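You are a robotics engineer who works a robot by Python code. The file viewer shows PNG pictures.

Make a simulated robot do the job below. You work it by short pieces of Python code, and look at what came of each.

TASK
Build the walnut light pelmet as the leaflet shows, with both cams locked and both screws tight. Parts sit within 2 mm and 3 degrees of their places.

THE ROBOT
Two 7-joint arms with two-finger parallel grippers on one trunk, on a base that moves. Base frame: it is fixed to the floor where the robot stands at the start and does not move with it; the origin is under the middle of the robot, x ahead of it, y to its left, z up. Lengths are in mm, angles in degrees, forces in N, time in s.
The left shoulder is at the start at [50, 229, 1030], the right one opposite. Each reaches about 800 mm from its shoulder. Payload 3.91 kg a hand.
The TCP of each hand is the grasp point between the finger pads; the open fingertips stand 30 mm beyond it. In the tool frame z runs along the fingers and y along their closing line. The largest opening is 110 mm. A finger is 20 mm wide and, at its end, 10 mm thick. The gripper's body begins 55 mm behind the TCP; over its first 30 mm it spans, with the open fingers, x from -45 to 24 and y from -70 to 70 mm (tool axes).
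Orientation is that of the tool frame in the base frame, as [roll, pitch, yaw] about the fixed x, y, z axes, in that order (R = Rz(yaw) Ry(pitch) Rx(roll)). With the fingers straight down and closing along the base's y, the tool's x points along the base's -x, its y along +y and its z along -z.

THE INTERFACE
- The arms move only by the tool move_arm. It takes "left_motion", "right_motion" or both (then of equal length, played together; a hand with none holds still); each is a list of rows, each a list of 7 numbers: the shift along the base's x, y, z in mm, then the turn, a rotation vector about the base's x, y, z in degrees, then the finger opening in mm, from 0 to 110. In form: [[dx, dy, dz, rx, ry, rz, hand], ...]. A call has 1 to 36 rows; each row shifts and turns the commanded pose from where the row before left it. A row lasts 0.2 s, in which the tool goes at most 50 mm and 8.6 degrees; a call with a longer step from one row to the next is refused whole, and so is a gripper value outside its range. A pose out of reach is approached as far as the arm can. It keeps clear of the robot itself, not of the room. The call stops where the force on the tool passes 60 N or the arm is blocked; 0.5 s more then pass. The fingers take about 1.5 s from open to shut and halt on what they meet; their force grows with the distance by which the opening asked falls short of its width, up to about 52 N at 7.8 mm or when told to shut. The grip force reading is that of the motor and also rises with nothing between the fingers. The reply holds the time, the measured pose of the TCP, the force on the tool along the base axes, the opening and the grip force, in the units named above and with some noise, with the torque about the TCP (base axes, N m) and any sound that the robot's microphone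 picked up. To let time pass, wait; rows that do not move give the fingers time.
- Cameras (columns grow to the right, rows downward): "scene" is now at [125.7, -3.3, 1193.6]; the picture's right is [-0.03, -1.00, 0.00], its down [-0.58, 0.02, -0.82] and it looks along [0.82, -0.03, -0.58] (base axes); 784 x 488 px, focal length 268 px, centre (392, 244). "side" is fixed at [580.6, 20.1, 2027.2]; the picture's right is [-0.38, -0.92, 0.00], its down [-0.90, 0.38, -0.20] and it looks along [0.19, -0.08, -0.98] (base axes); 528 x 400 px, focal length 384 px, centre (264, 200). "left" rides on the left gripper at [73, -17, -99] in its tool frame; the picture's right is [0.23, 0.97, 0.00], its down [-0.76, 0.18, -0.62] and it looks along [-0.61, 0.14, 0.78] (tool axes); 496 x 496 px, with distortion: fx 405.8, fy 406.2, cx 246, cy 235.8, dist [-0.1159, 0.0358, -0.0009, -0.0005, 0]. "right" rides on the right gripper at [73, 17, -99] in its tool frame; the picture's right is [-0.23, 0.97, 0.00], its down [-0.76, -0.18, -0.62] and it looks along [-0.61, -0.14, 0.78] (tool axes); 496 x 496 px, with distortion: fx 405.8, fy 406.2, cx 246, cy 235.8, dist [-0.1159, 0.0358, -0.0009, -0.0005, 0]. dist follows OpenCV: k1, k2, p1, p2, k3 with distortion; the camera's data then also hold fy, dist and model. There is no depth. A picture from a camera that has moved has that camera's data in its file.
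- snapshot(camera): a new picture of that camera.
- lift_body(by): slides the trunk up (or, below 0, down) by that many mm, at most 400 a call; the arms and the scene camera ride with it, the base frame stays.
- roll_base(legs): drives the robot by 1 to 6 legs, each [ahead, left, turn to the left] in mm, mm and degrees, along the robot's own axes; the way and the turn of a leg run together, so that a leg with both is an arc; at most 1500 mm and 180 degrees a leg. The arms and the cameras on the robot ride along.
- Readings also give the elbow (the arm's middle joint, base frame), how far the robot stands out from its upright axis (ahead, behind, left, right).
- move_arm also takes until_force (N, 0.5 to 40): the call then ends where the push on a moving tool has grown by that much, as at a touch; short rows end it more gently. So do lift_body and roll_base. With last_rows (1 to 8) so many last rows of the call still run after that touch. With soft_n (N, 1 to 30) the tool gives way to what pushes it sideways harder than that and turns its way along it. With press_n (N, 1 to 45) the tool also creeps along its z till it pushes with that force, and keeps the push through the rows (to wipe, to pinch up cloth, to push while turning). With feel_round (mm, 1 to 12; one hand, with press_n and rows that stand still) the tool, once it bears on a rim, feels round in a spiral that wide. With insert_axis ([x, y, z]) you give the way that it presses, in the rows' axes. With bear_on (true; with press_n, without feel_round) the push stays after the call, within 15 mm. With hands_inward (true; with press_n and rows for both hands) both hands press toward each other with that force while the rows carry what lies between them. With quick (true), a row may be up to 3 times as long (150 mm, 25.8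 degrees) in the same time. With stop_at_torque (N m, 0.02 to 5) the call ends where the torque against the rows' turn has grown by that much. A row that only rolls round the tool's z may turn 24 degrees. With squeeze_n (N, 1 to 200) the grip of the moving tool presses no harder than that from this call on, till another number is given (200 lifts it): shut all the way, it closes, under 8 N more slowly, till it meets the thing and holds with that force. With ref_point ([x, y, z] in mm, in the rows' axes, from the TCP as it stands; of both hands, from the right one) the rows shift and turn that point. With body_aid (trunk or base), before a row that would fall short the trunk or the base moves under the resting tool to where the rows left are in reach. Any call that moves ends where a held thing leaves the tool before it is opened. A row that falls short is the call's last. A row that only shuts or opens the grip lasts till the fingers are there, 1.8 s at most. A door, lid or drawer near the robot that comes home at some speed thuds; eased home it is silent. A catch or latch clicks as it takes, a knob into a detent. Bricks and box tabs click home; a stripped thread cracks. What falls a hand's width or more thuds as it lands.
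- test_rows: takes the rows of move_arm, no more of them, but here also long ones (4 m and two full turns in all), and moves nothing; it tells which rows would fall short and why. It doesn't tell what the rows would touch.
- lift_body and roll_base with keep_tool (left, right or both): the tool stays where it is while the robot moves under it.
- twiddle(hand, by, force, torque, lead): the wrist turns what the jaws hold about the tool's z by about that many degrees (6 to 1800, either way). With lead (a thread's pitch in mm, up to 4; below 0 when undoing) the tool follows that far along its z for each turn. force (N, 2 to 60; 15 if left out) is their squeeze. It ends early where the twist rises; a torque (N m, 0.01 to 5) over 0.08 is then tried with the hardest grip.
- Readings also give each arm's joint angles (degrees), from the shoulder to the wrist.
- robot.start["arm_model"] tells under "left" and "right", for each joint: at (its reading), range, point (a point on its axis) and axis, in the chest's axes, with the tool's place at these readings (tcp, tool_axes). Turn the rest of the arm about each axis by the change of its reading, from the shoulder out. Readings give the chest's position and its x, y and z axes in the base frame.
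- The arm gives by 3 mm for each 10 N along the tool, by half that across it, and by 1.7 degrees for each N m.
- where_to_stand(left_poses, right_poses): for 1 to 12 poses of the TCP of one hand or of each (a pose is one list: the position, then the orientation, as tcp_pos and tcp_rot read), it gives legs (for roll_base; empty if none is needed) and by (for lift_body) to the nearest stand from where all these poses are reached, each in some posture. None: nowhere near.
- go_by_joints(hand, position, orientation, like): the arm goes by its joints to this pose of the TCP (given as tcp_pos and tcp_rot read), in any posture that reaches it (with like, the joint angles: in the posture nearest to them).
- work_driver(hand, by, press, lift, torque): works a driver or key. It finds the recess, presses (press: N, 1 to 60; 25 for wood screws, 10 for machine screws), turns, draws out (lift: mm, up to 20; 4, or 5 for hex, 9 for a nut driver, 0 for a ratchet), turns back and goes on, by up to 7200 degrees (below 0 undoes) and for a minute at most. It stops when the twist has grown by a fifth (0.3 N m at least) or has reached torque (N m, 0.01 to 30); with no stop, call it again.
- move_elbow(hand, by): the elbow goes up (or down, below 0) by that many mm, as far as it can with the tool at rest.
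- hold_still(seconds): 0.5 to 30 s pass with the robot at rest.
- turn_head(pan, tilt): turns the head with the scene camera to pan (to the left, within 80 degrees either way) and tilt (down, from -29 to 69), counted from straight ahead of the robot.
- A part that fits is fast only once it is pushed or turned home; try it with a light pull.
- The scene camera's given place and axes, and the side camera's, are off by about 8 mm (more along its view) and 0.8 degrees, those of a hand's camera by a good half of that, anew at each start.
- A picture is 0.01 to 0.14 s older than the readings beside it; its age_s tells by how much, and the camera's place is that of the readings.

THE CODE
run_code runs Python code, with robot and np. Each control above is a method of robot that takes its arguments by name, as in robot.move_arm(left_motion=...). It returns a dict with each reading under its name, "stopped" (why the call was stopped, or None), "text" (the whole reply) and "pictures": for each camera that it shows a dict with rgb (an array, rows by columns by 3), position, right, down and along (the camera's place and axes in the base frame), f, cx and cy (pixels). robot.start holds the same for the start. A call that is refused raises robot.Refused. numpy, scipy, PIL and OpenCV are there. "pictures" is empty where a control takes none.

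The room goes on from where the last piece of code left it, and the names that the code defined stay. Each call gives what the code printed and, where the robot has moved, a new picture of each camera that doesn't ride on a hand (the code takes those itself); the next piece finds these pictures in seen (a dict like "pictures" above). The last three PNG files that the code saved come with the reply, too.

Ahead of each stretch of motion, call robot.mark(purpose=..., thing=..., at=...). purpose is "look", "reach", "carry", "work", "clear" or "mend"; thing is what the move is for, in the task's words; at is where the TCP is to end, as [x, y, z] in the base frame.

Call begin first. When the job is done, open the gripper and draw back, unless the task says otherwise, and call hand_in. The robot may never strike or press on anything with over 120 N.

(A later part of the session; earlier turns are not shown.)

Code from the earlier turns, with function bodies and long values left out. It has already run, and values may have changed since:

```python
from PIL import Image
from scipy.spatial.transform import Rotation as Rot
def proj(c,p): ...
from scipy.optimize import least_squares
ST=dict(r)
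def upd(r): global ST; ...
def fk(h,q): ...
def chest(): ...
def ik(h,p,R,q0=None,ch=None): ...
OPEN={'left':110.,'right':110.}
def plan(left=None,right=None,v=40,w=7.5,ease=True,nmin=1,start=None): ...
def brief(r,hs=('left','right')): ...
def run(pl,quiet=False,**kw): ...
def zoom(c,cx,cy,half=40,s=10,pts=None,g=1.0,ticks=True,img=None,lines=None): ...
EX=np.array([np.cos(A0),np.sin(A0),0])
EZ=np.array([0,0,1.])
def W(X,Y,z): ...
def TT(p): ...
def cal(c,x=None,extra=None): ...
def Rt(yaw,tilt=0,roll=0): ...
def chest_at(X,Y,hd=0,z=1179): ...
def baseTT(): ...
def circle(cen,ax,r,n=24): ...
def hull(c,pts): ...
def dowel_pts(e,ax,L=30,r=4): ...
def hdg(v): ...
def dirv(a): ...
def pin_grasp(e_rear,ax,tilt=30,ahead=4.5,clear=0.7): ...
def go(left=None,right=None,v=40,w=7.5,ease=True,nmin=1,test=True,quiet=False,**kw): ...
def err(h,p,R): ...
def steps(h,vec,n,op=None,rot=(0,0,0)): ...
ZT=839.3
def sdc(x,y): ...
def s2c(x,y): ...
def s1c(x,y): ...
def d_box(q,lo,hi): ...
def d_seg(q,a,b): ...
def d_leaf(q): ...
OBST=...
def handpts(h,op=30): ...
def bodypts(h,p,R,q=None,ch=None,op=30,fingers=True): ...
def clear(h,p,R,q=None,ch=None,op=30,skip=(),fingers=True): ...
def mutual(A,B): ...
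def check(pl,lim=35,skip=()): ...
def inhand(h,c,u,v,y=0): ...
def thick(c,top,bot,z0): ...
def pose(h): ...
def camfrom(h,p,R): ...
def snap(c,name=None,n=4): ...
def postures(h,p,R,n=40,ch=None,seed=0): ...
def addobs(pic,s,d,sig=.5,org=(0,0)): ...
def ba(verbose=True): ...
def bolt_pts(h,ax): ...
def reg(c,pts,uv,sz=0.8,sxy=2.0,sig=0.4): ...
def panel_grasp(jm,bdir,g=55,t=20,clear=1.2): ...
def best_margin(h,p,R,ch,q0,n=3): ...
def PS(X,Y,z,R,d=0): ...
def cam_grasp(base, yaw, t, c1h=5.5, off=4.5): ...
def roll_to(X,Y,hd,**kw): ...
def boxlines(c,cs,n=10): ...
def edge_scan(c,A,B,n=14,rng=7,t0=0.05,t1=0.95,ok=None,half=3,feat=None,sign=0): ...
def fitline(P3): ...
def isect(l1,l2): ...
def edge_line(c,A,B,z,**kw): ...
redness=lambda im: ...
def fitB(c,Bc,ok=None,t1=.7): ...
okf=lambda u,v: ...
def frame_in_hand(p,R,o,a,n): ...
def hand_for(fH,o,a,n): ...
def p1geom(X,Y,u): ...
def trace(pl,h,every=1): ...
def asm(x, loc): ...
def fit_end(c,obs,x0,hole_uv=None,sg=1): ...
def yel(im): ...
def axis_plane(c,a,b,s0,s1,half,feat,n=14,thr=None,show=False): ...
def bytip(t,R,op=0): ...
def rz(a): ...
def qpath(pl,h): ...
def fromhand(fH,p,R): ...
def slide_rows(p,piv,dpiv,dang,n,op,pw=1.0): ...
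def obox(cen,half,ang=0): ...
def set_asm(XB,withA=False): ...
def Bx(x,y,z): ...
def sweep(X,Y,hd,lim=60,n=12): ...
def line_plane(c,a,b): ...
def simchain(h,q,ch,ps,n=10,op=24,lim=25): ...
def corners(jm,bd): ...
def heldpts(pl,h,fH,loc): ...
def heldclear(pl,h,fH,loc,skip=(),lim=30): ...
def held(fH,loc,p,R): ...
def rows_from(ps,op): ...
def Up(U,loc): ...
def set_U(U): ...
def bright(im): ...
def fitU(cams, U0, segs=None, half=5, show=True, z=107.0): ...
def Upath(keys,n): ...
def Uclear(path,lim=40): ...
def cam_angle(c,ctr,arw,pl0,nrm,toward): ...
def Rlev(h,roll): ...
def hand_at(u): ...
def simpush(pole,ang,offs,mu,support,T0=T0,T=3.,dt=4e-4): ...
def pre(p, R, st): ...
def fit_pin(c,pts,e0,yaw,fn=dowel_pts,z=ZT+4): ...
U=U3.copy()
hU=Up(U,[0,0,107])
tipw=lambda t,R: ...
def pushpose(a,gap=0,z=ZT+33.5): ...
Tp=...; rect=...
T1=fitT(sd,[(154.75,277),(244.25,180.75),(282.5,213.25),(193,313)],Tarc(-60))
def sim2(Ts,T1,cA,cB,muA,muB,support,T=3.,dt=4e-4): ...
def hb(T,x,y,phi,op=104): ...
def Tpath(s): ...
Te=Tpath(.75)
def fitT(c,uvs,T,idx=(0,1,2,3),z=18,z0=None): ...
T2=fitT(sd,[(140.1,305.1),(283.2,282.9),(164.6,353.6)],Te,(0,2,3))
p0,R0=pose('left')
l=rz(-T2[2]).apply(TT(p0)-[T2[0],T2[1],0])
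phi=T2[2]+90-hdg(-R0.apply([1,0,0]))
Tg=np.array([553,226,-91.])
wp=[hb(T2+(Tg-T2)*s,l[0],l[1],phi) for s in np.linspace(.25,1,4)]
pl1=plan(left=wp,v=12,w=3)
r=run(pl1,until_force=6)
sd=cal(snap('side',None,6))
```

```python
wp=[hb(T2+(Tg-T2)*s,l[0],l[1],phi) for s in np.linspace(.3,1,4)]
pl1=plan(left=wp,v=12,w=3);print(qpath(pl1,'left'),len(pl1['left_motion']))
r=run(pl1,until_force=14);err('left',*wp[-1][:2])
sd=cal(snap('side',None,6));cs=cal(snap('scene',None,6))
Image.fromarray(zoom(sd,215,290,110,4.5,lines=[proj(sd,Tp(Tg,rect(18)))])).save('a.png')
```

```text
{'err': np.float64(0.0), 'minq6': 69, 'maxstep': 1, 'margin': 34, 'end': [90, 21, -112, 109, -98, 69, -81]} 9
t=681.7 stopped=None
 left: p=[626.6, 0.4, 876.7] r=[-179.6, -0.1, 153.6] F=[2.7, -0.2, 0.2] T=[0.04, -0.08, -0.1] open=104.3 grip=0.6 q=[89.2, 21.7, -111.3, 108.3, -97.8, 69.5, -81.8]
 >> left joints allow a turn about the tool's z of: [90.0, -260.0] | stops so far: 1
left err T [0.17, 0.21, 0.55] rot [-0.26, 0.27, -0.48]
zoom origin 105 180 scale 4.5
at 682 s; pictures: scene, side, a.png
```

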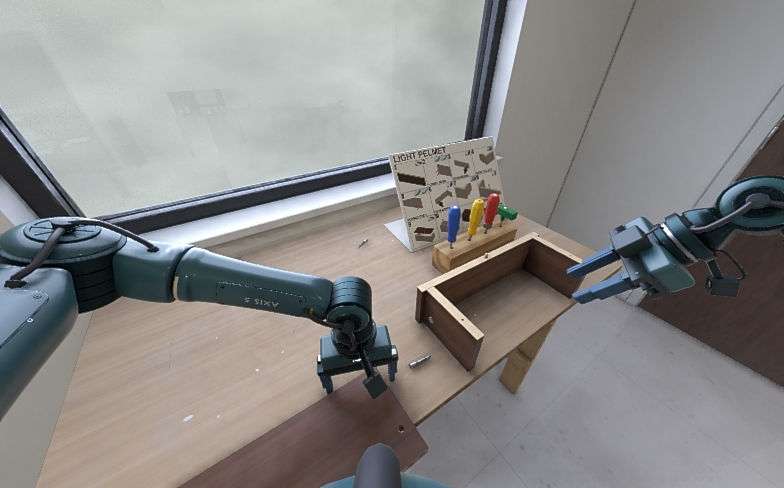

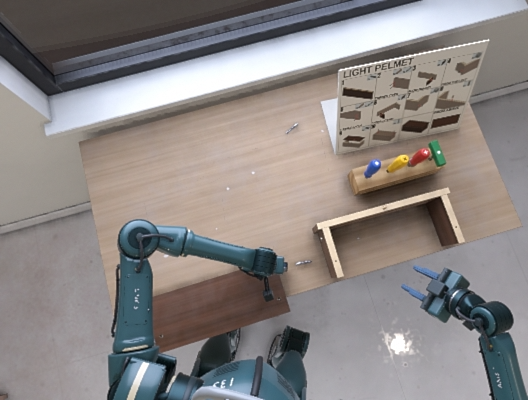

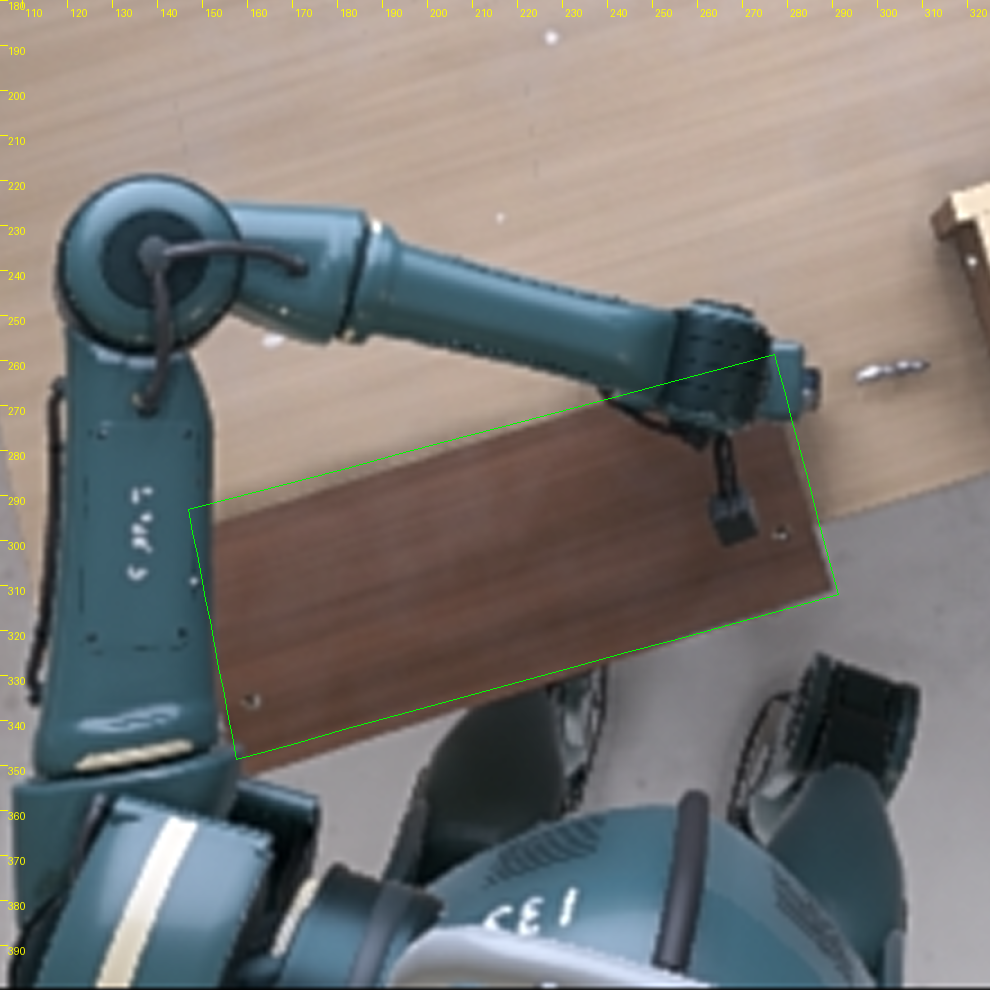

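```python
T3=fitT(sd,[(105+833/4.5,180+590/4.5)],Tg,(2,)) if False else np.array([547.5,229,-88.7])
Image.fromarray(zoom(sd,215,290,110,4.5,lines=[proj(sd,Tp(T3,rect(18)))],pts=proj(sd,Tp(T3,[[178.85,-35,18],[-178.85,-35,18]])))).save('a.png')
OBST['top']=obox([T3[0],T3[1],ZT+9],[199.5,80,9],T3[2])
Rg=Rlev(T3[2]+90,-90);pg=Tp(T3,[0,-80+36-30,9.5]);print(TT(pg),Rg.as_matrix().round(2))
fT=frame_in_hand(pg,Rg,Tp(T3,[0,0,0]),dirv(T3[2]),dirv(T3[2]+90))
# final place of the top: its front edge flush with the front board's outer face
cF=Up(U,[0,71,107]);pF,RF=hand_for(fT,cF,dirv(U[2]+180),dirv(U[2]-90));print(TT(pF))
q0=np.array([22,45,-76,107,95,37,34.])
for st in [(190,510,-25),(190,470,-25),(170,450,-20),(150,400,-10),(200,520,-35),(130,430,-15)]:
    ch=chest_at(*st);o=[]
    for nm,p in (('pre',pg-70*EX),('g',pg),('up',pg+150*EZ)):
        e,m,q=best_margin('right',p,Rg,ch,q0);o.append((nm,round(e,1),round(m),np.round(q).astype(int).tolist()))
    print(st,o)
for st in [(230,-20,-28),(230,-60,-25),(220,-100,-20),(240,-40,-30)]:
    ch=chest_at(*st);e,m,q=best_margin('right',pF,RF,ch,q0);e2,m2,q2=best_margin('left',hU+48*EZ,Rt(90,0),ch,np.array([97,-10,-98,59,-79,86,6.]))
    print(st,round(e,1),round(m),np.round(q),round(e2,1),round(m2),np.round(q2))
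```

```text
zoom origin 105 180 scale 4.5
[473.5 227.3 848.8] [[ 0.1  0.   1. ]
 [ 1.  -0.  -0.1]
 [ 0.   1.  -0. ]]
[ 537.7 -303.7  955.8]
(190, 510, -25) [('pre', np.float64(0.0), 25, [8, 61, -81, 119, 86, 56, 37]), ('g', np.float64(0.0), 30, [14, 54, -76, 114, 94, 48, 33]), ('up', np.float64(0.0), 2, [26, 66, -74, 142, 125, 49, 9])]
(190, 470, -25) [('pre', np.float64(0.0), 24, [6, 56, -82, 120, 87, 57, 29]), ('g', np.float64(0.0), 29, [12, 48, -77, 115, 96, 50, 25]), ('up', np.float64(0.0), 1, [19, 56, -71, 143, 127, 52, -3])]
(170, 450, -20) [('pre', np.float64(0.0), 24, [4, 53, -81, 120, 89, 61, 25]), ('g', np.float64(0.0), 29, [10, 47, -76, 115, 98, 54, 22]), ('up', np.float64(0.0), 1, [17, 53, -69, 143, 126, 58, -6])]
(150, 400, -10) [('pre', np.float64(0.0), 24, [-3, 47, -78, 120, 90, 70, 17]), ('g', np.float64(0.0), 28, [2, 42, -70, 116, 98, 61, 15]), ('up', np.float64(0.6), 0, [13, 47, -71, 144, 121, 70, -11])]
(200, 520, -35) [('pre', np.float64(0.0), 28, [15, 58, -82, 116, 83, 45, 41]), ('g', np.float64(0.0), 34, [20, 48, -78, 110, 92, 38, 36]), ('up', np.float64(0.0), 7, [33, 58, -75, 137, 131, 40, 5])]
(130, 430, -15) [('pre', np.float64(0.0), 25, [3, 49, -76, 119, 93, 62, 21]), ('g', np.float64(0.0), 31, [8, 42, -70, 113, 101, 54, 18]), ('up', np.float64(0.0), 4, [18, 49, -67, 140, 129, 61, -9])]
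(230, -20, -28) 0.0 14 [ 27.  56. -75. 130. 122.  46.  10.] 0.0 23 [ 92.  -0. -92.  58. -88.  89.  -3.]
(230, -60, -25) 0.0 11 [ 19.  51. -72. 133. 121.  51.   2.] 0.0 26 [ 96.   3. -99.  67. -81.  84.  -2.]
(220, -100, -20) 0.0 10 [ 13.  46. -70. 134. 119.  57.  -4.] 0.0 26 [ 97.   3. -99.  69. -81.  84.  -5.]
(240, -40, -30) 0.0 13 [ 23.  51. -73. 131. 122.  45.   5.] 0.0 30 [  97.    7. -100.   70.  -81.   84.    2.]
at 682 s; pictures: a.png
```

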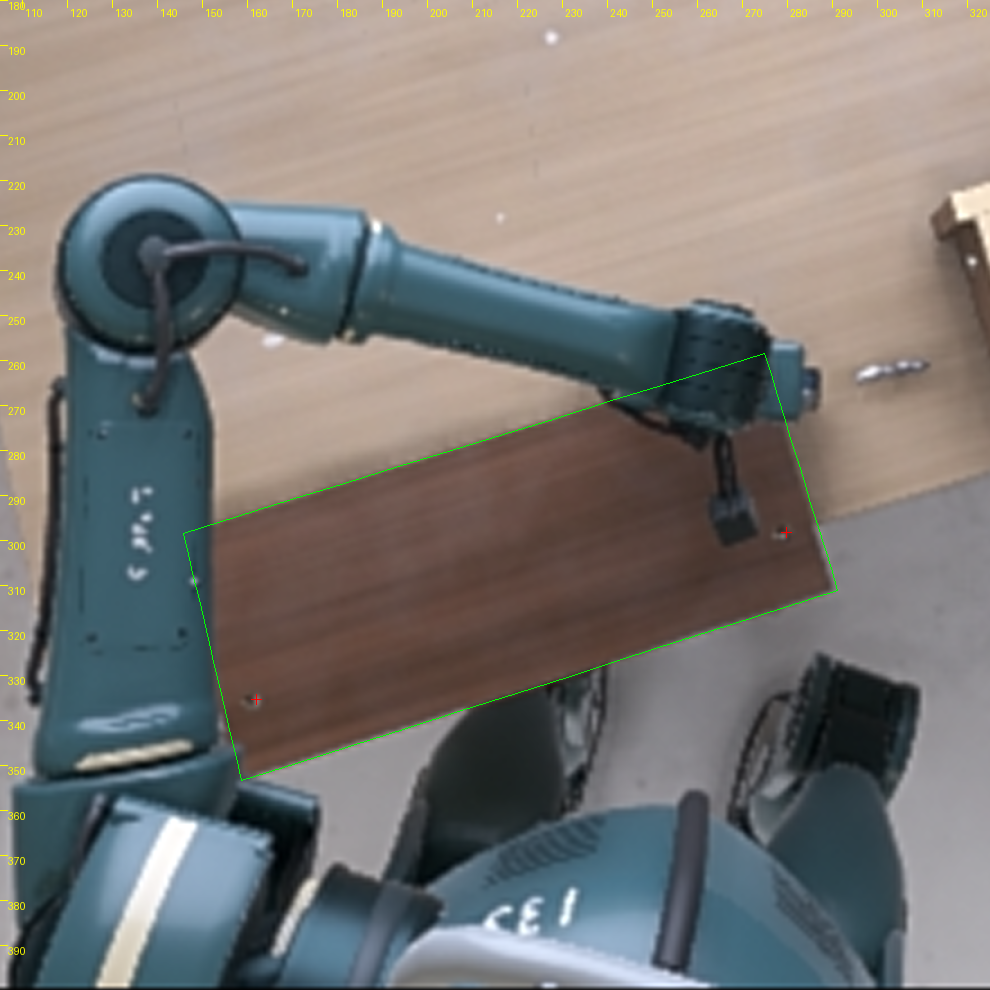

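```python
T3=np.array([547.5,231.3,-88.7]);OBST['top']=obox([T3[0],T3[1],ZT+9],[199.5,80,9],T3[2])
pg=Tp(T3,[0,-80+36-30,9.5]);fT=frame_in_hand(pg,Rg,Tp(T3,[0,0,0]),dirv(T3[2]),dirv(T3[2]+90))
SG=(180,500,-26);ch=chest_at(*SG);qa=np.array(ST['right_joint angles'])
def fkw(h,q,ch):
    a,b,j=fk(h,q);return ch[1]@a+ch[0],Rot.from_matrix(ch[1]@b),j@ch[1].T+ch[0]
ppre=pg-70*EX+20*EZ
e,m,qb=best_margin('right',ppre,Rg,ch,q0);print(e,m,qb.round())
q=qa.copy()
for s in np.linspace(0,1,13):
    qs=qa+(qb-qa)*s;p_,R_,j=fkw('right',qs,ch);q,e=ik('right',p_,R_,q,ch)
    print(round(s,2),TT(p_).round(),'z',TT(R_.apply([0,0,1])).round(1),'elb',TT(j[3]).round(),{k:round(v) for k,v in clear('right',p_,R_,qs,ch,op=46).items() if v<80},'| ik',q.round())
p_,R_,j=fkw('right',qa,ch)
simchain('right',qa,ch,[('a',(p_,R_)),('b',(ppre,Rg))],n=20,op=46)
```

```text
0.002652593379306383 20.94585172959313 [  9.  60. -80. 123.  90.  53.  31.]
0.0 [ 412.    9. 1046.] z [ 0.5  0.3 -0.8] elb [  27.  -22. 1191.] {} | ik [ 117.   86. -114.  110.  -64.   66.  127.]
0.08 [ 409.   65. 1029.] z [ 0.4  0.6 -0.7] elb [  38.  -26. 1189.] {} | ik [ 112.   83. -115.  111.  -51.   64.  119.]
0.17 [ 404.  116. 1022.] z [ 0.3  0.7 -0.6] elb [  50.  -29. 1183.] {} | ik [ 106.   81. -116.  112.  -37.   63.  110.]
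0.25 [ 399.  159. 1022.] z [ 0.2  0.9 -0.4] elb [  62.  -32. 1174.] {} | ik [ 100.   78. -117.  113.  -23.   62.  101.]
0.33 [ 397.  192. 1028.] z [ 0.2  1.  -0.2] elb [  72.  -33. 1161.] {} | ik [  93.   76. -116.  114.   -9.   61.   92.]
0.42 [ 399.  216. 1036.] z [0.3 1.  0. ] elb [  79.  -33. 1145.] {} | ik [  85.   74. -115.  115.    5.   61.   83.]
0.5 [ 405.  229. 1040.] z [0.3 0.9 0.2] elb [  85.  -31. 1127.] {} | ik [  78.   72. -114.  116.   18.   61.   74.]
0.58 [ 414.  233. 1037.] z [0.5 0.8 0.4] elb [  86.  -27. 1107.] {} | ik [  70.   69. -113.  117.   32.   61.   65.]
0.67 [ 424.  232. 1025.] z [0.6 0.6 0.5] elb [  85.  -21. 1086.] {} | ik [  63.   67. -112.  119.   45.   62.   57.]
0.75 [ 431.  227. 1000.] z [0.8 0.5 0.5] elb [  79.  -13. 1065.] {'top': 68} | ik [  56.   65. -111.  120.   59.   63.   50.]
0.83 [432. 223. 964.] z [0.9 0.3 0.4] elb [  69.   -2. 1045.] {'top': 58} | ik [  49.   63. -111.  121.   72.   65.   43.]
0.92 [424. 223. 919.] z [1.  0.1 0.2] elb [  56.   11. 1026.] {'table': 74, 'top': 36} | ik [  43.   61. -111.  122.   85.   66.   37.]
1.0 [404. 230. 869.] z [1. 0. 0.] elb [  39.   26. 1010.] {'table': 77, 'top': 34} | ik [  37.   59. -112.  123.   97.   68.   32.]
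b err 0.0 margin 3 minq6 18 [53, 53, -131, 123, 102, 78, 34] elbow [153, -8, 1048] {}
at 682 s; pictures: none, as the robot has not moved
```

```python
SF=(230,-30,-28)
qg=simchain('right',q,ch,[('pre',(ppre,Rg)),('g',(pg,Rg)),('up',(pg+W(15,0,40),Rg)),('up2',(pg+W(70,0,140),Rg))],op=20,lim=0)
p0,R0=pose('left')
pk,Rk=pre(W(700,-200,1085),Rt(88,0),SF);print(TT(pk))
wp=[(p0+W(5,-3,6),R0,108),(p0+W(12,-5,60),R0,100),(pk,Rk,0)]
pl=plan(left=wp,v=45,w=8);check(pl);qq=qpath(pl,'left');print(qq);tt=robot.test_rows(**pl)['text'];print(tt)
```

```text
g err 0.0 margin 22 minq6 63 [41, 50, -108, 113, 104, 63, 34] elbow [150, 11, 1012] {}
up err 0.0 margin 24 minq6 61 [45, 51, -106, 120, 111, 61, 28] elbow [152, 2, 1028] {}
up2 err 0.0 margin 16 minq6 57 [58, 51, -99, 128, 134, 57, 15] elbow [184, -11, 1065] {}
[ 744.    31.3 1085. ]
17 rows; near: {('left', 'table'): (17, 1), ('left', 'top'): (7, 1), ('left', 'screw1'): (31, 1)} end q {'left': [110, 21, -102, 83, -71, 88, -4]}
{'err': np.float64(0.0), 'minq6': 70, 'maxstep': 6, 'margin': 27, 'end': [110, 21, -102, 83, -71, 88, -4]}
every row is in reach
at 682 s; pictures: scene, side
```

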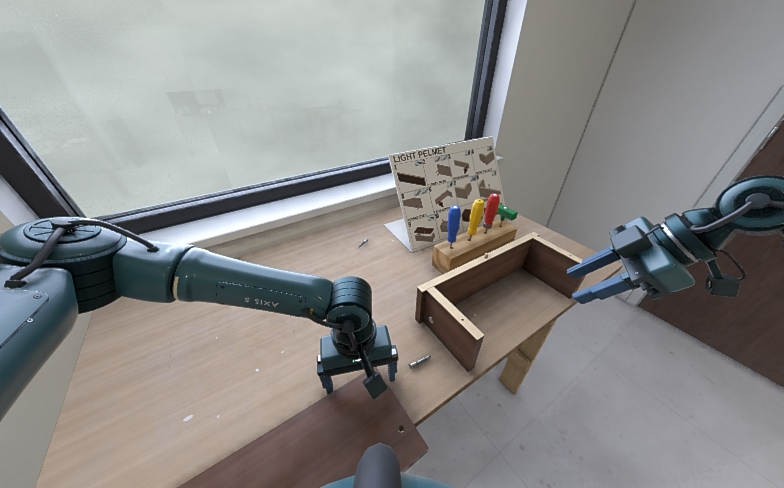

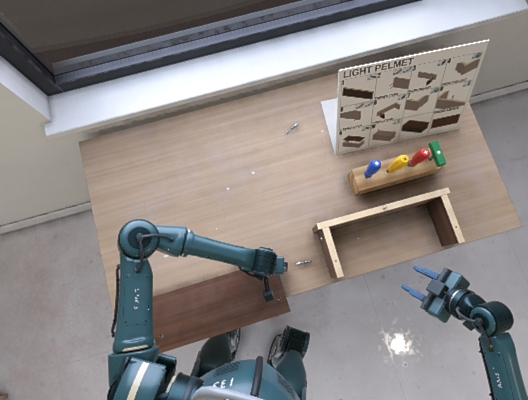

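```python
robot.mark(purpose='clear',thing='top board',at=[float(x) for x in pk])
r=run(pl)
sd=cal(snap('side','T_top3',8));cs=cal(snap('scene','S_top3',8))
m=sweep(*SG)
if not r['stopped'] and m>25:
    robot.mark(purpose='reach',thing='top board',at=[float(x) for x in pg])
    r=roll_to(*SG)
```

```text
t=685.5 stopped=None
 left: p=[740.1, -54.4, 1084.2] r=[179.6, -0.1, -100.5] F=[0.3, -0.3, 0.5] T=[-0.03, -0.01, -0.03] open=0.0 grip=39.8 q=[109.1, 20.8, -101.6, 82.8, -71.5, 87.9, -4.1]
 >> left joints allow a turn about the tool's z of: [170.0, -190.0] | stops so far: 1
sweep {}
t=688.1 stopped=None
 left: p=[691.9, 267.9, 1084.8] r=[179.8, -0.1, -96.4] F=[-0.5, 0.0, 0.4] T=[-0.01, 0.05, 0.02] open=0.0 grip=39.9 q=[109.1, 20.8, -101.5, 82.9, -71.5, 87.8, -4.2]
 right: p=[411.3, -39.5, 1052.2] r=[-173.6, 34.1, -138.6] F=[0.0, 0.3, 0.6] T=[-0.01, 0.0, 0.0] open=45.8 grip=0.0 q=[116.6, 85.7, -113.8, 109.5, -64.1, 65.4, 127.0]
 >> stops so far: 1
base (array([178.5, 495.2]), -26.0)
at 688 s; pictures: scene, side
```

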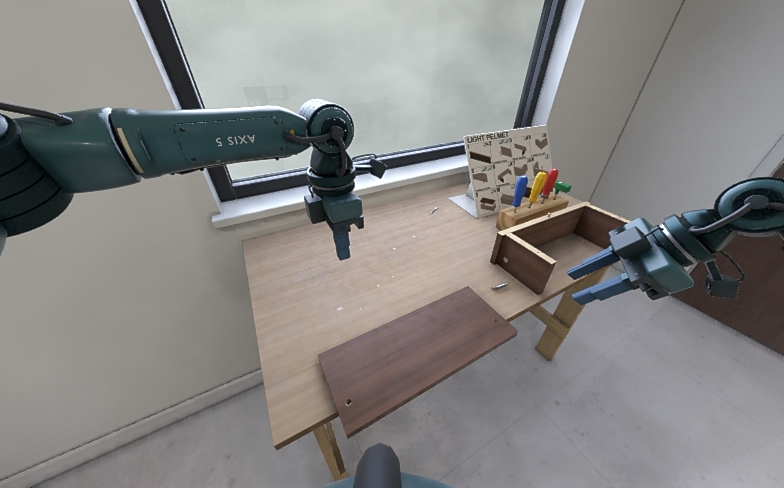

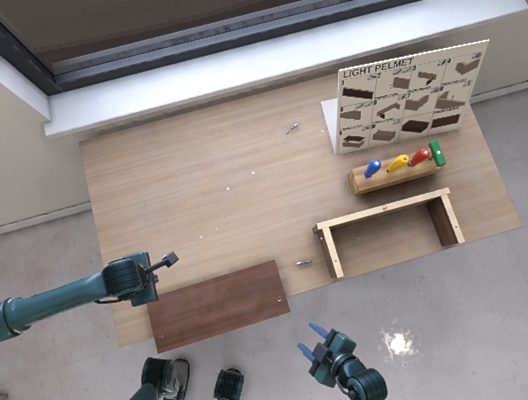

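```python
sd=cal(snap('side','T_top4',10));cs=cal(snap('scene','S_top4',10))
Image.fromarray(zoom(sd,218,305,(80,55),7,lines=[proj(sd,Tp(T3,rect(18)))],pts=proj(sd,Tp(T3,[[178.85,-35,18],[-178.85,-35,18]])))).save('a.png')
Image.fromarray(zoom(cs,418,362,(110,85),6,lines=[proj(cs,Tp(T3,rect(18)))],pts=proj(cs,Tp(T3,[[178.85,-35,18],[-178.85,-35,18]])))).save('b.png')
ch=chest();qa=np.array(ST['right_joint angles']);ppre=pg-72*EX+6*EZ
e,m,qb=best_margin('right',ppre,Rg,ch,q0)
wpR=[]
for s in np.linspace(0,1,13)[1:]:
    p_,R_,j=fkw('right',qa+(qb-qa)*s,ch);wpR.append((p_-12*EX*np.sin(np.pi*s),R_,46+10*s))
wpR[-1]=(ppre,Rg,56)
pl=plan(right=wpR,v=45,w=8.2);check(pl);qq=qpath(pl,'right');print(qq);tt=robot.test_rows(**pl)['text'];print(tt)
```

```text
zoom origin 138 250 scale 7
zoom origin 308 277 scale 6
23 rows; near: {('right', 'top'): (23, 21)} end q {'right': [36, 56, -113, 119, 96, 69, 34]}
{'err': np.float64(0.0), 'minq6': 61, 'maxstep': 8, 'margin': 25, 'end': [36, 56, -113, 119, 96, 69, 34]}
every row is in reach
at 688 s; pictures: scene, side, a.png, b.png
```

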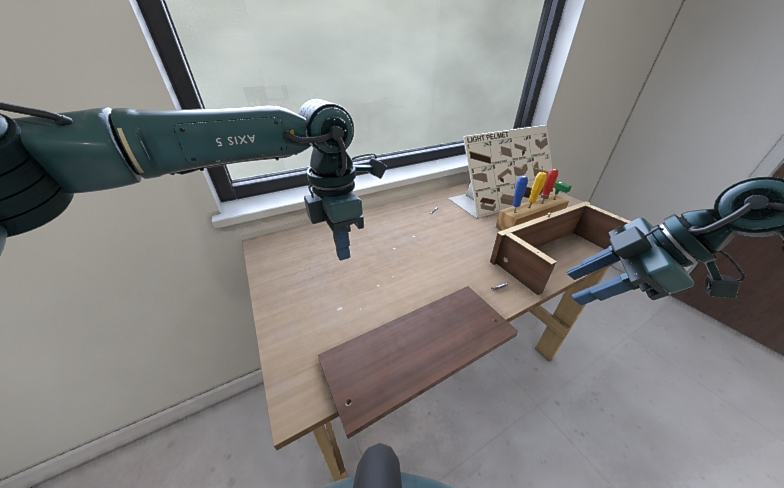

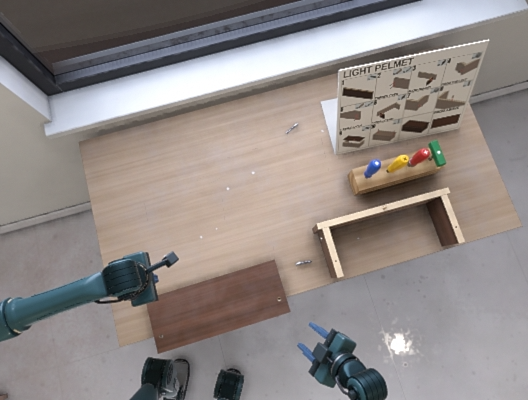

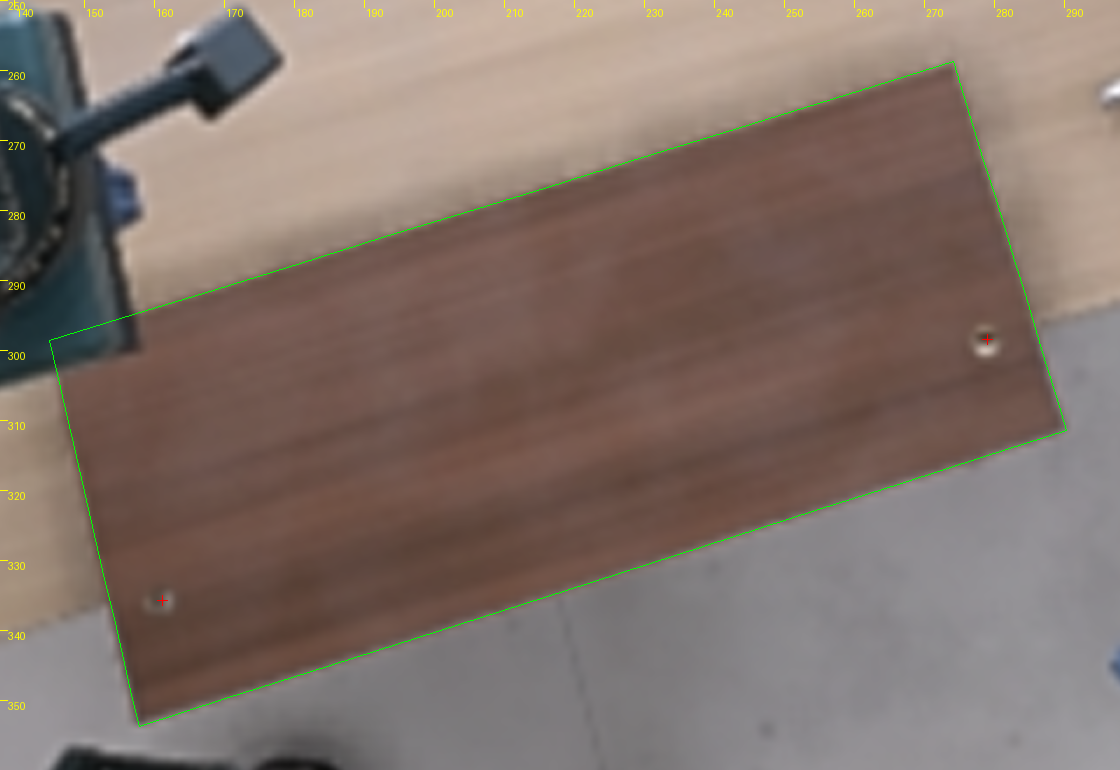

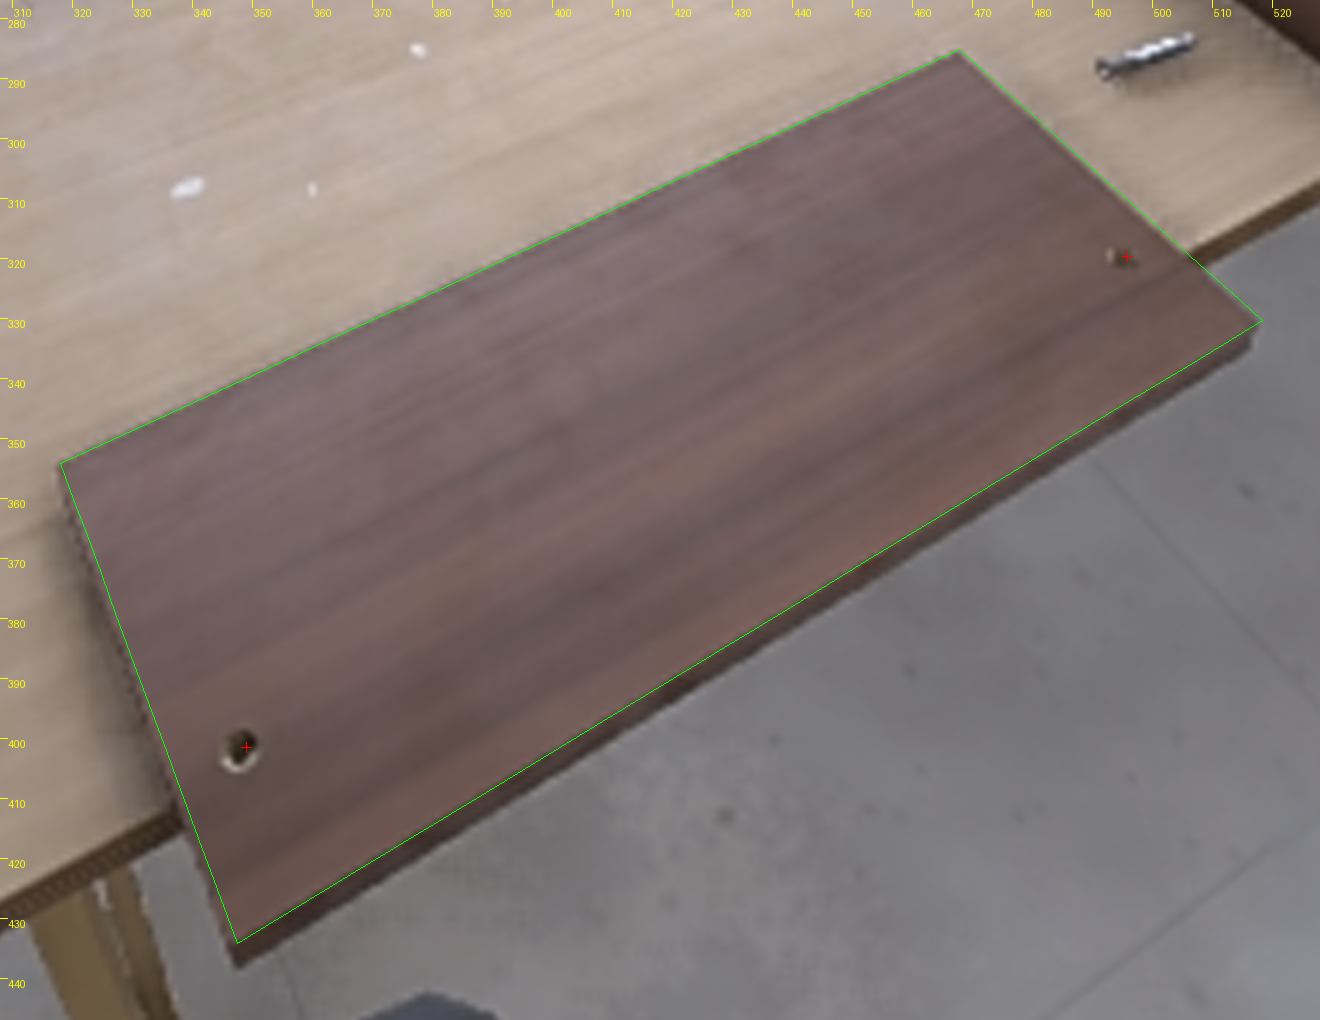

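```python
T3=np.array([547.5,232.2,-88.7]);pg=Tp(T3,[0,-80+36-30,9.5])
r=run(pl);err('right',ppre,Rg)
cr=cal(snap('right','R_top5',6))
Image.fromarray(zoom(cr,248,248,248,2,lines=[proj(cr,Tp(T3,[[x,-80,z] for x in np.linspace(-60,199.5,20)])) for z in (0,18)]+[proj(cr,np.array([W(510,y,ZT) for y in np.linspace(300,0,20)]))])).save('a.png')
```

```text
t=693.3 stopped=None
 right: p=[423.2, 185.6, 855.5] r=[90.1, -0.2, 84.5] F=[-1.1, 0.0, -0.5] T=[0.0, -0.02, 0.0] open=55.8 grip=0.0 q=[35.8, 55.9, -113.2, 119.3, 96.0, 70.0, 33.5]
 >> right joints allow a turn about the tool's z of: [140.0, -200.0] | stops so far: 1
right err T [-2.1, 2.38, 0.38] rot [0.15, 0.07, -0.23]
zoom origin 0 0 scale 2
at 693 s; pictures: scene, side, a.png
```

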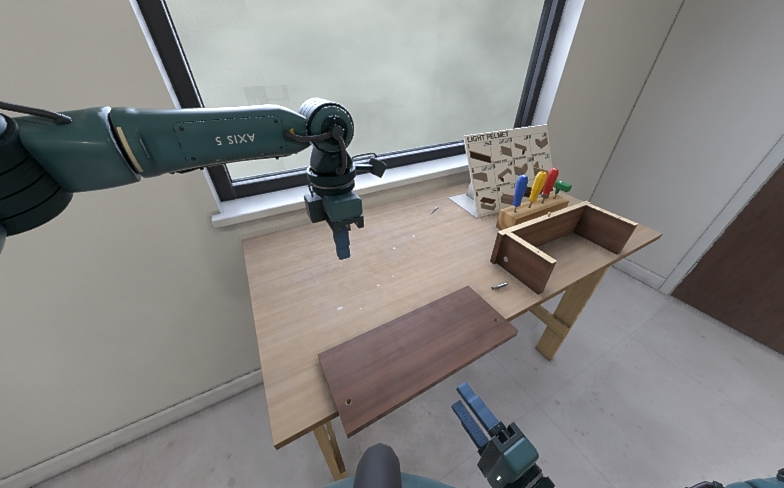

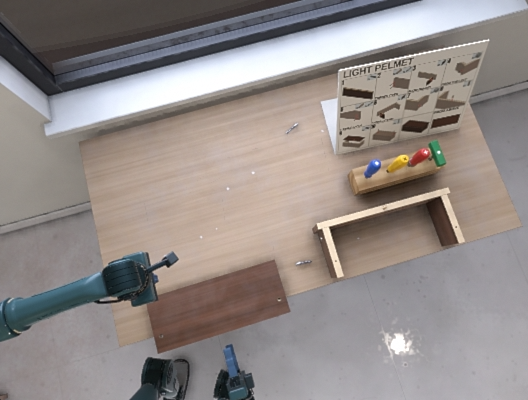

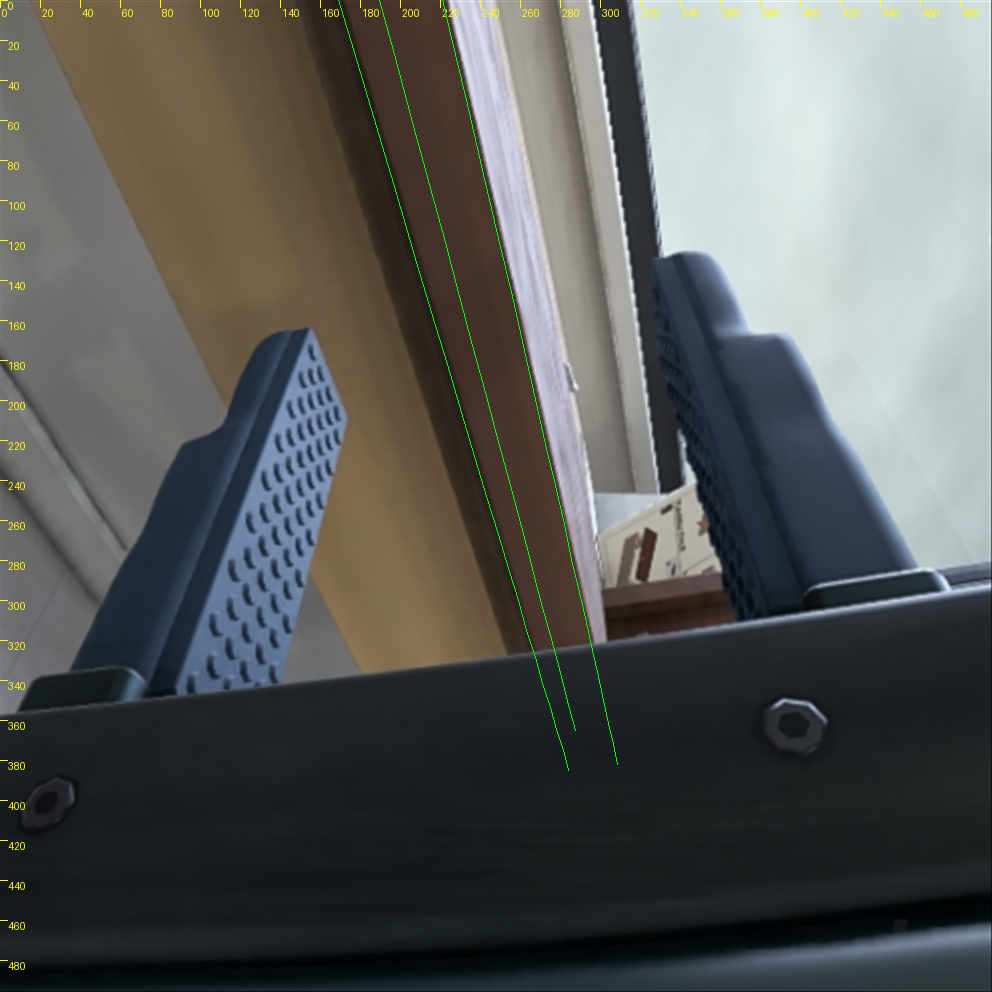

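```python
r=go(right=[(pg-35*EX,Rg,44),(pg-1*EX,Rg,36)],v=20,nmin=5);err('right',pg,Rg)
cr=cal(snap('right','R_top6',6));sd=cal(snap('side','T_top6',8));cs=cal(snap('scene','S_top6',8))
Image.fromarray(zoom(cr,248,248,248,2,lines=[proj(cr,Tp(T3,[[x,-80,z] for x in np.linspace(-60,199.5,20)])) for z in (0,18)])).save('a.png')
p0,R0=pose('right');print(TT(p0+R0.apply([0,0,30])))
```

```text
t=695.0 stopped=None
 right: p=[495.4, 175.2, 847.8] r=[90.0, 0.3, 84.9] F=[-0.4, 0.0, -0.7] T=[0.0, 0.01, 0.02] open=36.0 grip=0.0 q=[40.7, 48.5, -108.2, 111.5, 104.0, 63.8, 34.2]
 >> right joints allow a turn about the tool's z of: [140.0, -210.0] | stops so far: 1
right err T [-0.39, -1.12, -0.42] rot [-0.29, 0.06, 0.11]
zoom origin 0 0 scale 2
[503.1 230.1 848.4]
at 695 s; pictures: scene, side, a.png
```

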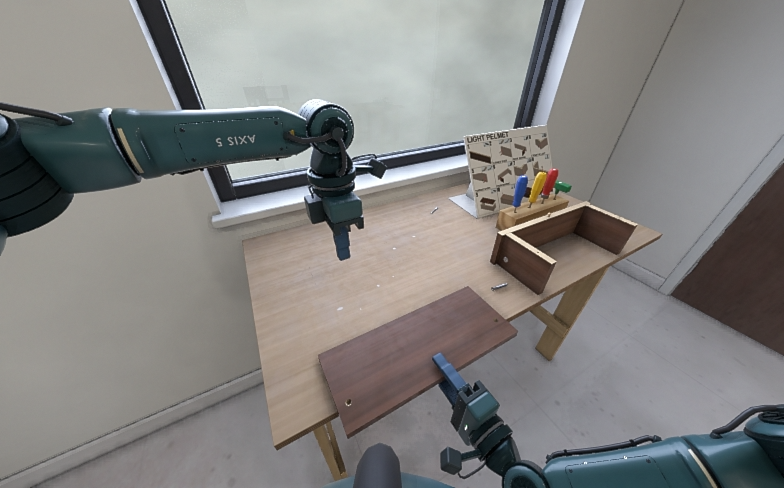

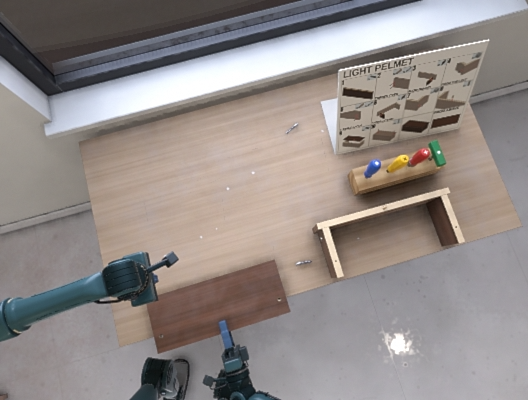

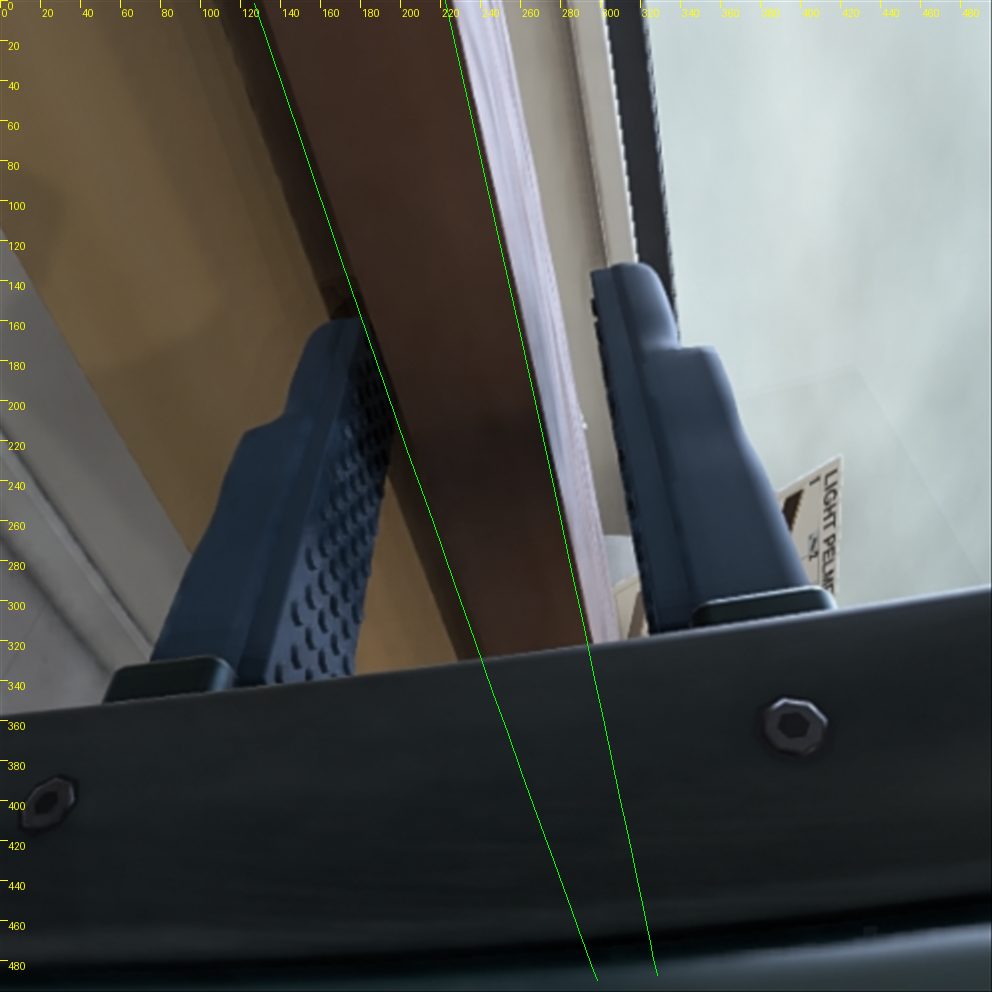

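```python
r=upd(robot.move_arm(right_motion=steps('right',W(1.5,0.8,1.0),1,24)+steps('right',[0,0,0],2,0),squeeze_n=200));OPEN['right']=0;brief(r,['right'])
pG,RG=pose('right');fT=frame_in_hand(pG,RG,Tp(T3,[0,0,0]),dirv(T3[2]),dirv(T3[2]+90))
crG=cal(snap('right','R_top7',6))
robot.mark(purpose='carry',thing='top board',at=[float(x) for x in pF])
if 14<r['right_opening']<20:
    r=go(right=[(pG+W(3,0,28),RG,0)],v=12,nmin=4)
    p0,R0=pose('right');print((R0*RG.inv()).as_rotvec(degrees=True))
    cr=cal(snap('right','R_top8',6))
    Image.fromarray(np.hstack([crG['rgb'],cr['rgb']])).resize((1488,744),Image.BICUBIC).save('a.png')
```

```text
t=695.8 stopped=None
 right: p=[496.4, 173.8, 848.9] r=[90.0, 0.2, 84.9] F=[-1.6, -2.8, -0.1] T=[0.05, -0.03, 0.03] open=17.8 grip=52.3 q=[40.6, 48.5, -108.1, 111.6, 104.2, 63.8, 34.0]
 >> right joints allow a turn about the tool's z of: [140.0, -210.0] | stops so far: 1
t=697.3 stopped=None
 right: p=[500.1, 173.7, 876.5] r=[90.2, 0.5, 85.1] F=[-0.2, 0.3, -6.9] T=[0.05, 0.52, 0.03] open=17.8 grip=51.7 q=[43.3, 50.7, -107.8, 116.8, 107.4, 62.6, 30.6]
 >> right joints allow a turn about the tool's z of: [140.0, -210.0] | stops so far: 1
[-0.3  0.2  0.2]
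at 697 s; pictures: scene, side, a.png
```

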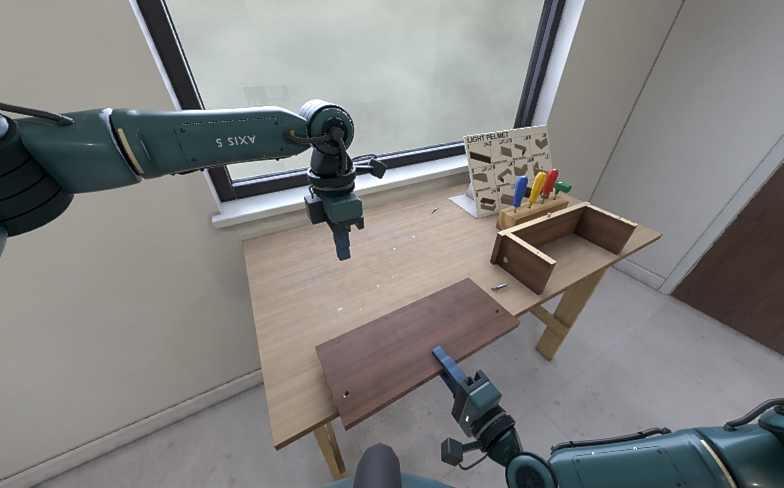

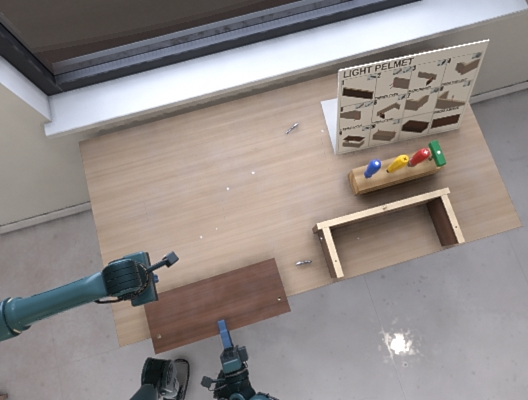

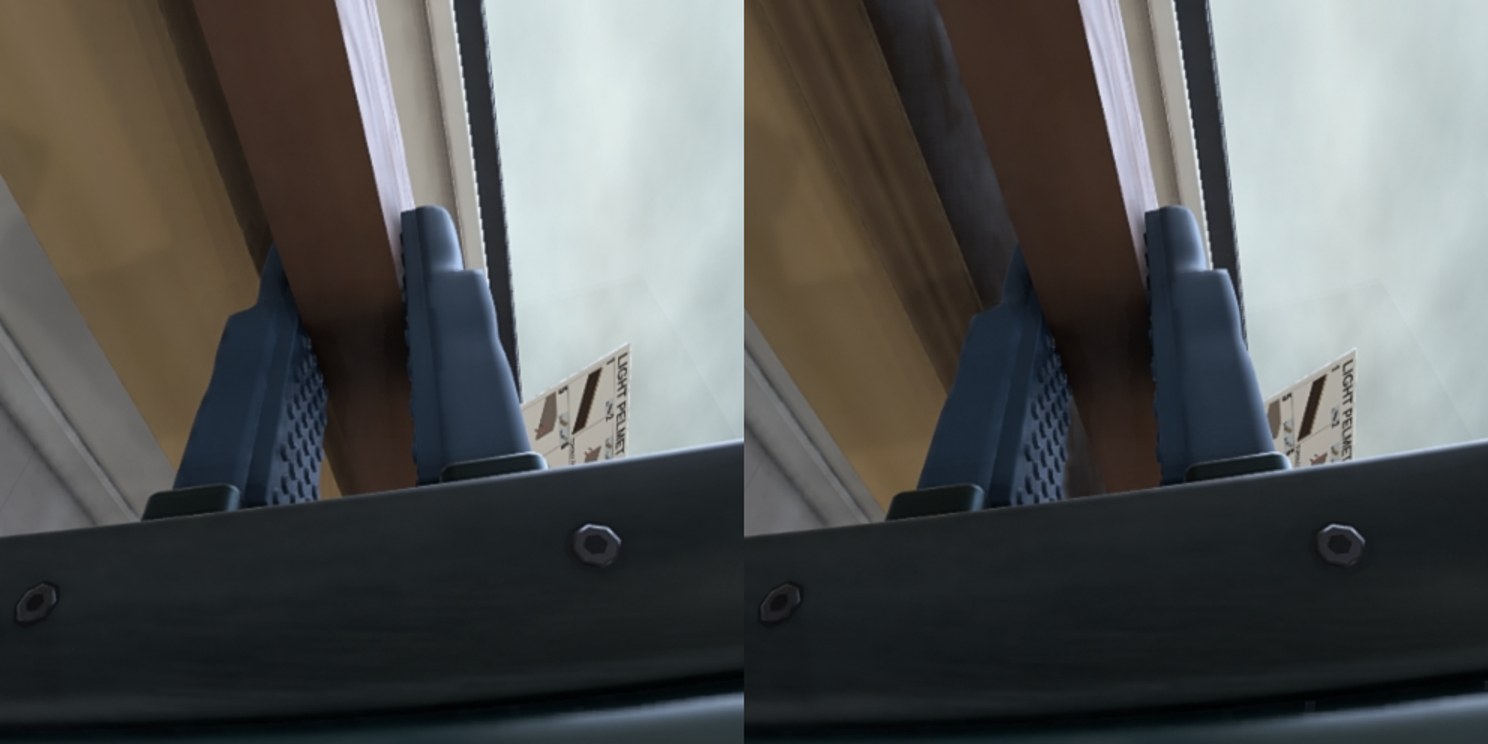

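```python
OBST.pop('top',None)
cF=Up(U,[0,71,107]);pF,RF=hand_for(fT,cF,dirv(U[2]+180),dirv(U[2]-90));print(TT(pF))
pp,Rp=pre(pF+42*EZ,RF,SF);print(TT(pp))
p0,R0=pose('right')
pl=plan(right=[(p0+(pp-p0)*np.array([.3,.3,.6]),Rot.from_rotvec((Rp*R0.inv()).as_rotvec()*.4)*R0,0),(pp,Rp,0)],v=25,w=4);check(pl);qq=qpath(pl,'right');print(qq);tt=robot.test_rows(**pl)['text'];print(tt)
locT=np.vstack([rect(0,n=20),rect(18,n=20),[[x,y,0] for x in np.linspace(-190,190,20) for y in (-40,0,40,70)]])
(x0,y0),h0=baseTT();best={}
P=np.vstack([np.c_[TT(held(fT,locT,pp,Rp)),np.zeros(len(locT))],bodypts('right',pp,Rp,np.array(qq['end'],float),op=18)])
for s_ in np.linspace(0,1,40):
    Q=rz((SF[2]-h0)*s_).apply(P[:,:3]-[x0,y0,0])+[x0+(SF[0]-x0)*s_,y0+(SF[1]-y0)*s_,0]
    for k,f in OBST.items(): best[k]=min(best.get(k,1e9),round(float((f(Q)-P[:,3]).min())))
print(best)
PL=bodypts('left',*pose('left'),np.array(ST['left_joint angles']),op=0);print('L to board',min(np.linalg.norm(P[:len(locT),None,:3]-PL[None,:,:3],axis=2).min(0)-PL[:,3]))
sweep(*SF)
```

```text
[ 537.5 -305.   956.1]
[495.3 231.4 998.1]
7 rows; near: {} end q {'right': [55, 57, -102, 136, 129, 60, 15]}
{'err': np.float64(0.0), 'minq6': 60, 'maxstep': 4, 'margin': 8, 'end': [55, 57, -102, 136, 129, 60, 15]}
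every row is in reach
{'table': 93, 'rack': 99, 'leaf': 245, 'green': 55, 'blue': 87, 'red': 82, 'sill': 483, 'wall': 524, 'screw1': 137, 'yel': 85, 'front': 42, 'A': 27, 'B': 42, 'dowel': 30}
L to board 49.22745377491599
sweep {('right', 'table'): (21, 0.64), ('right', 'A'): (-1, 0.64)}
at 697 s; pictures: scene, side
```

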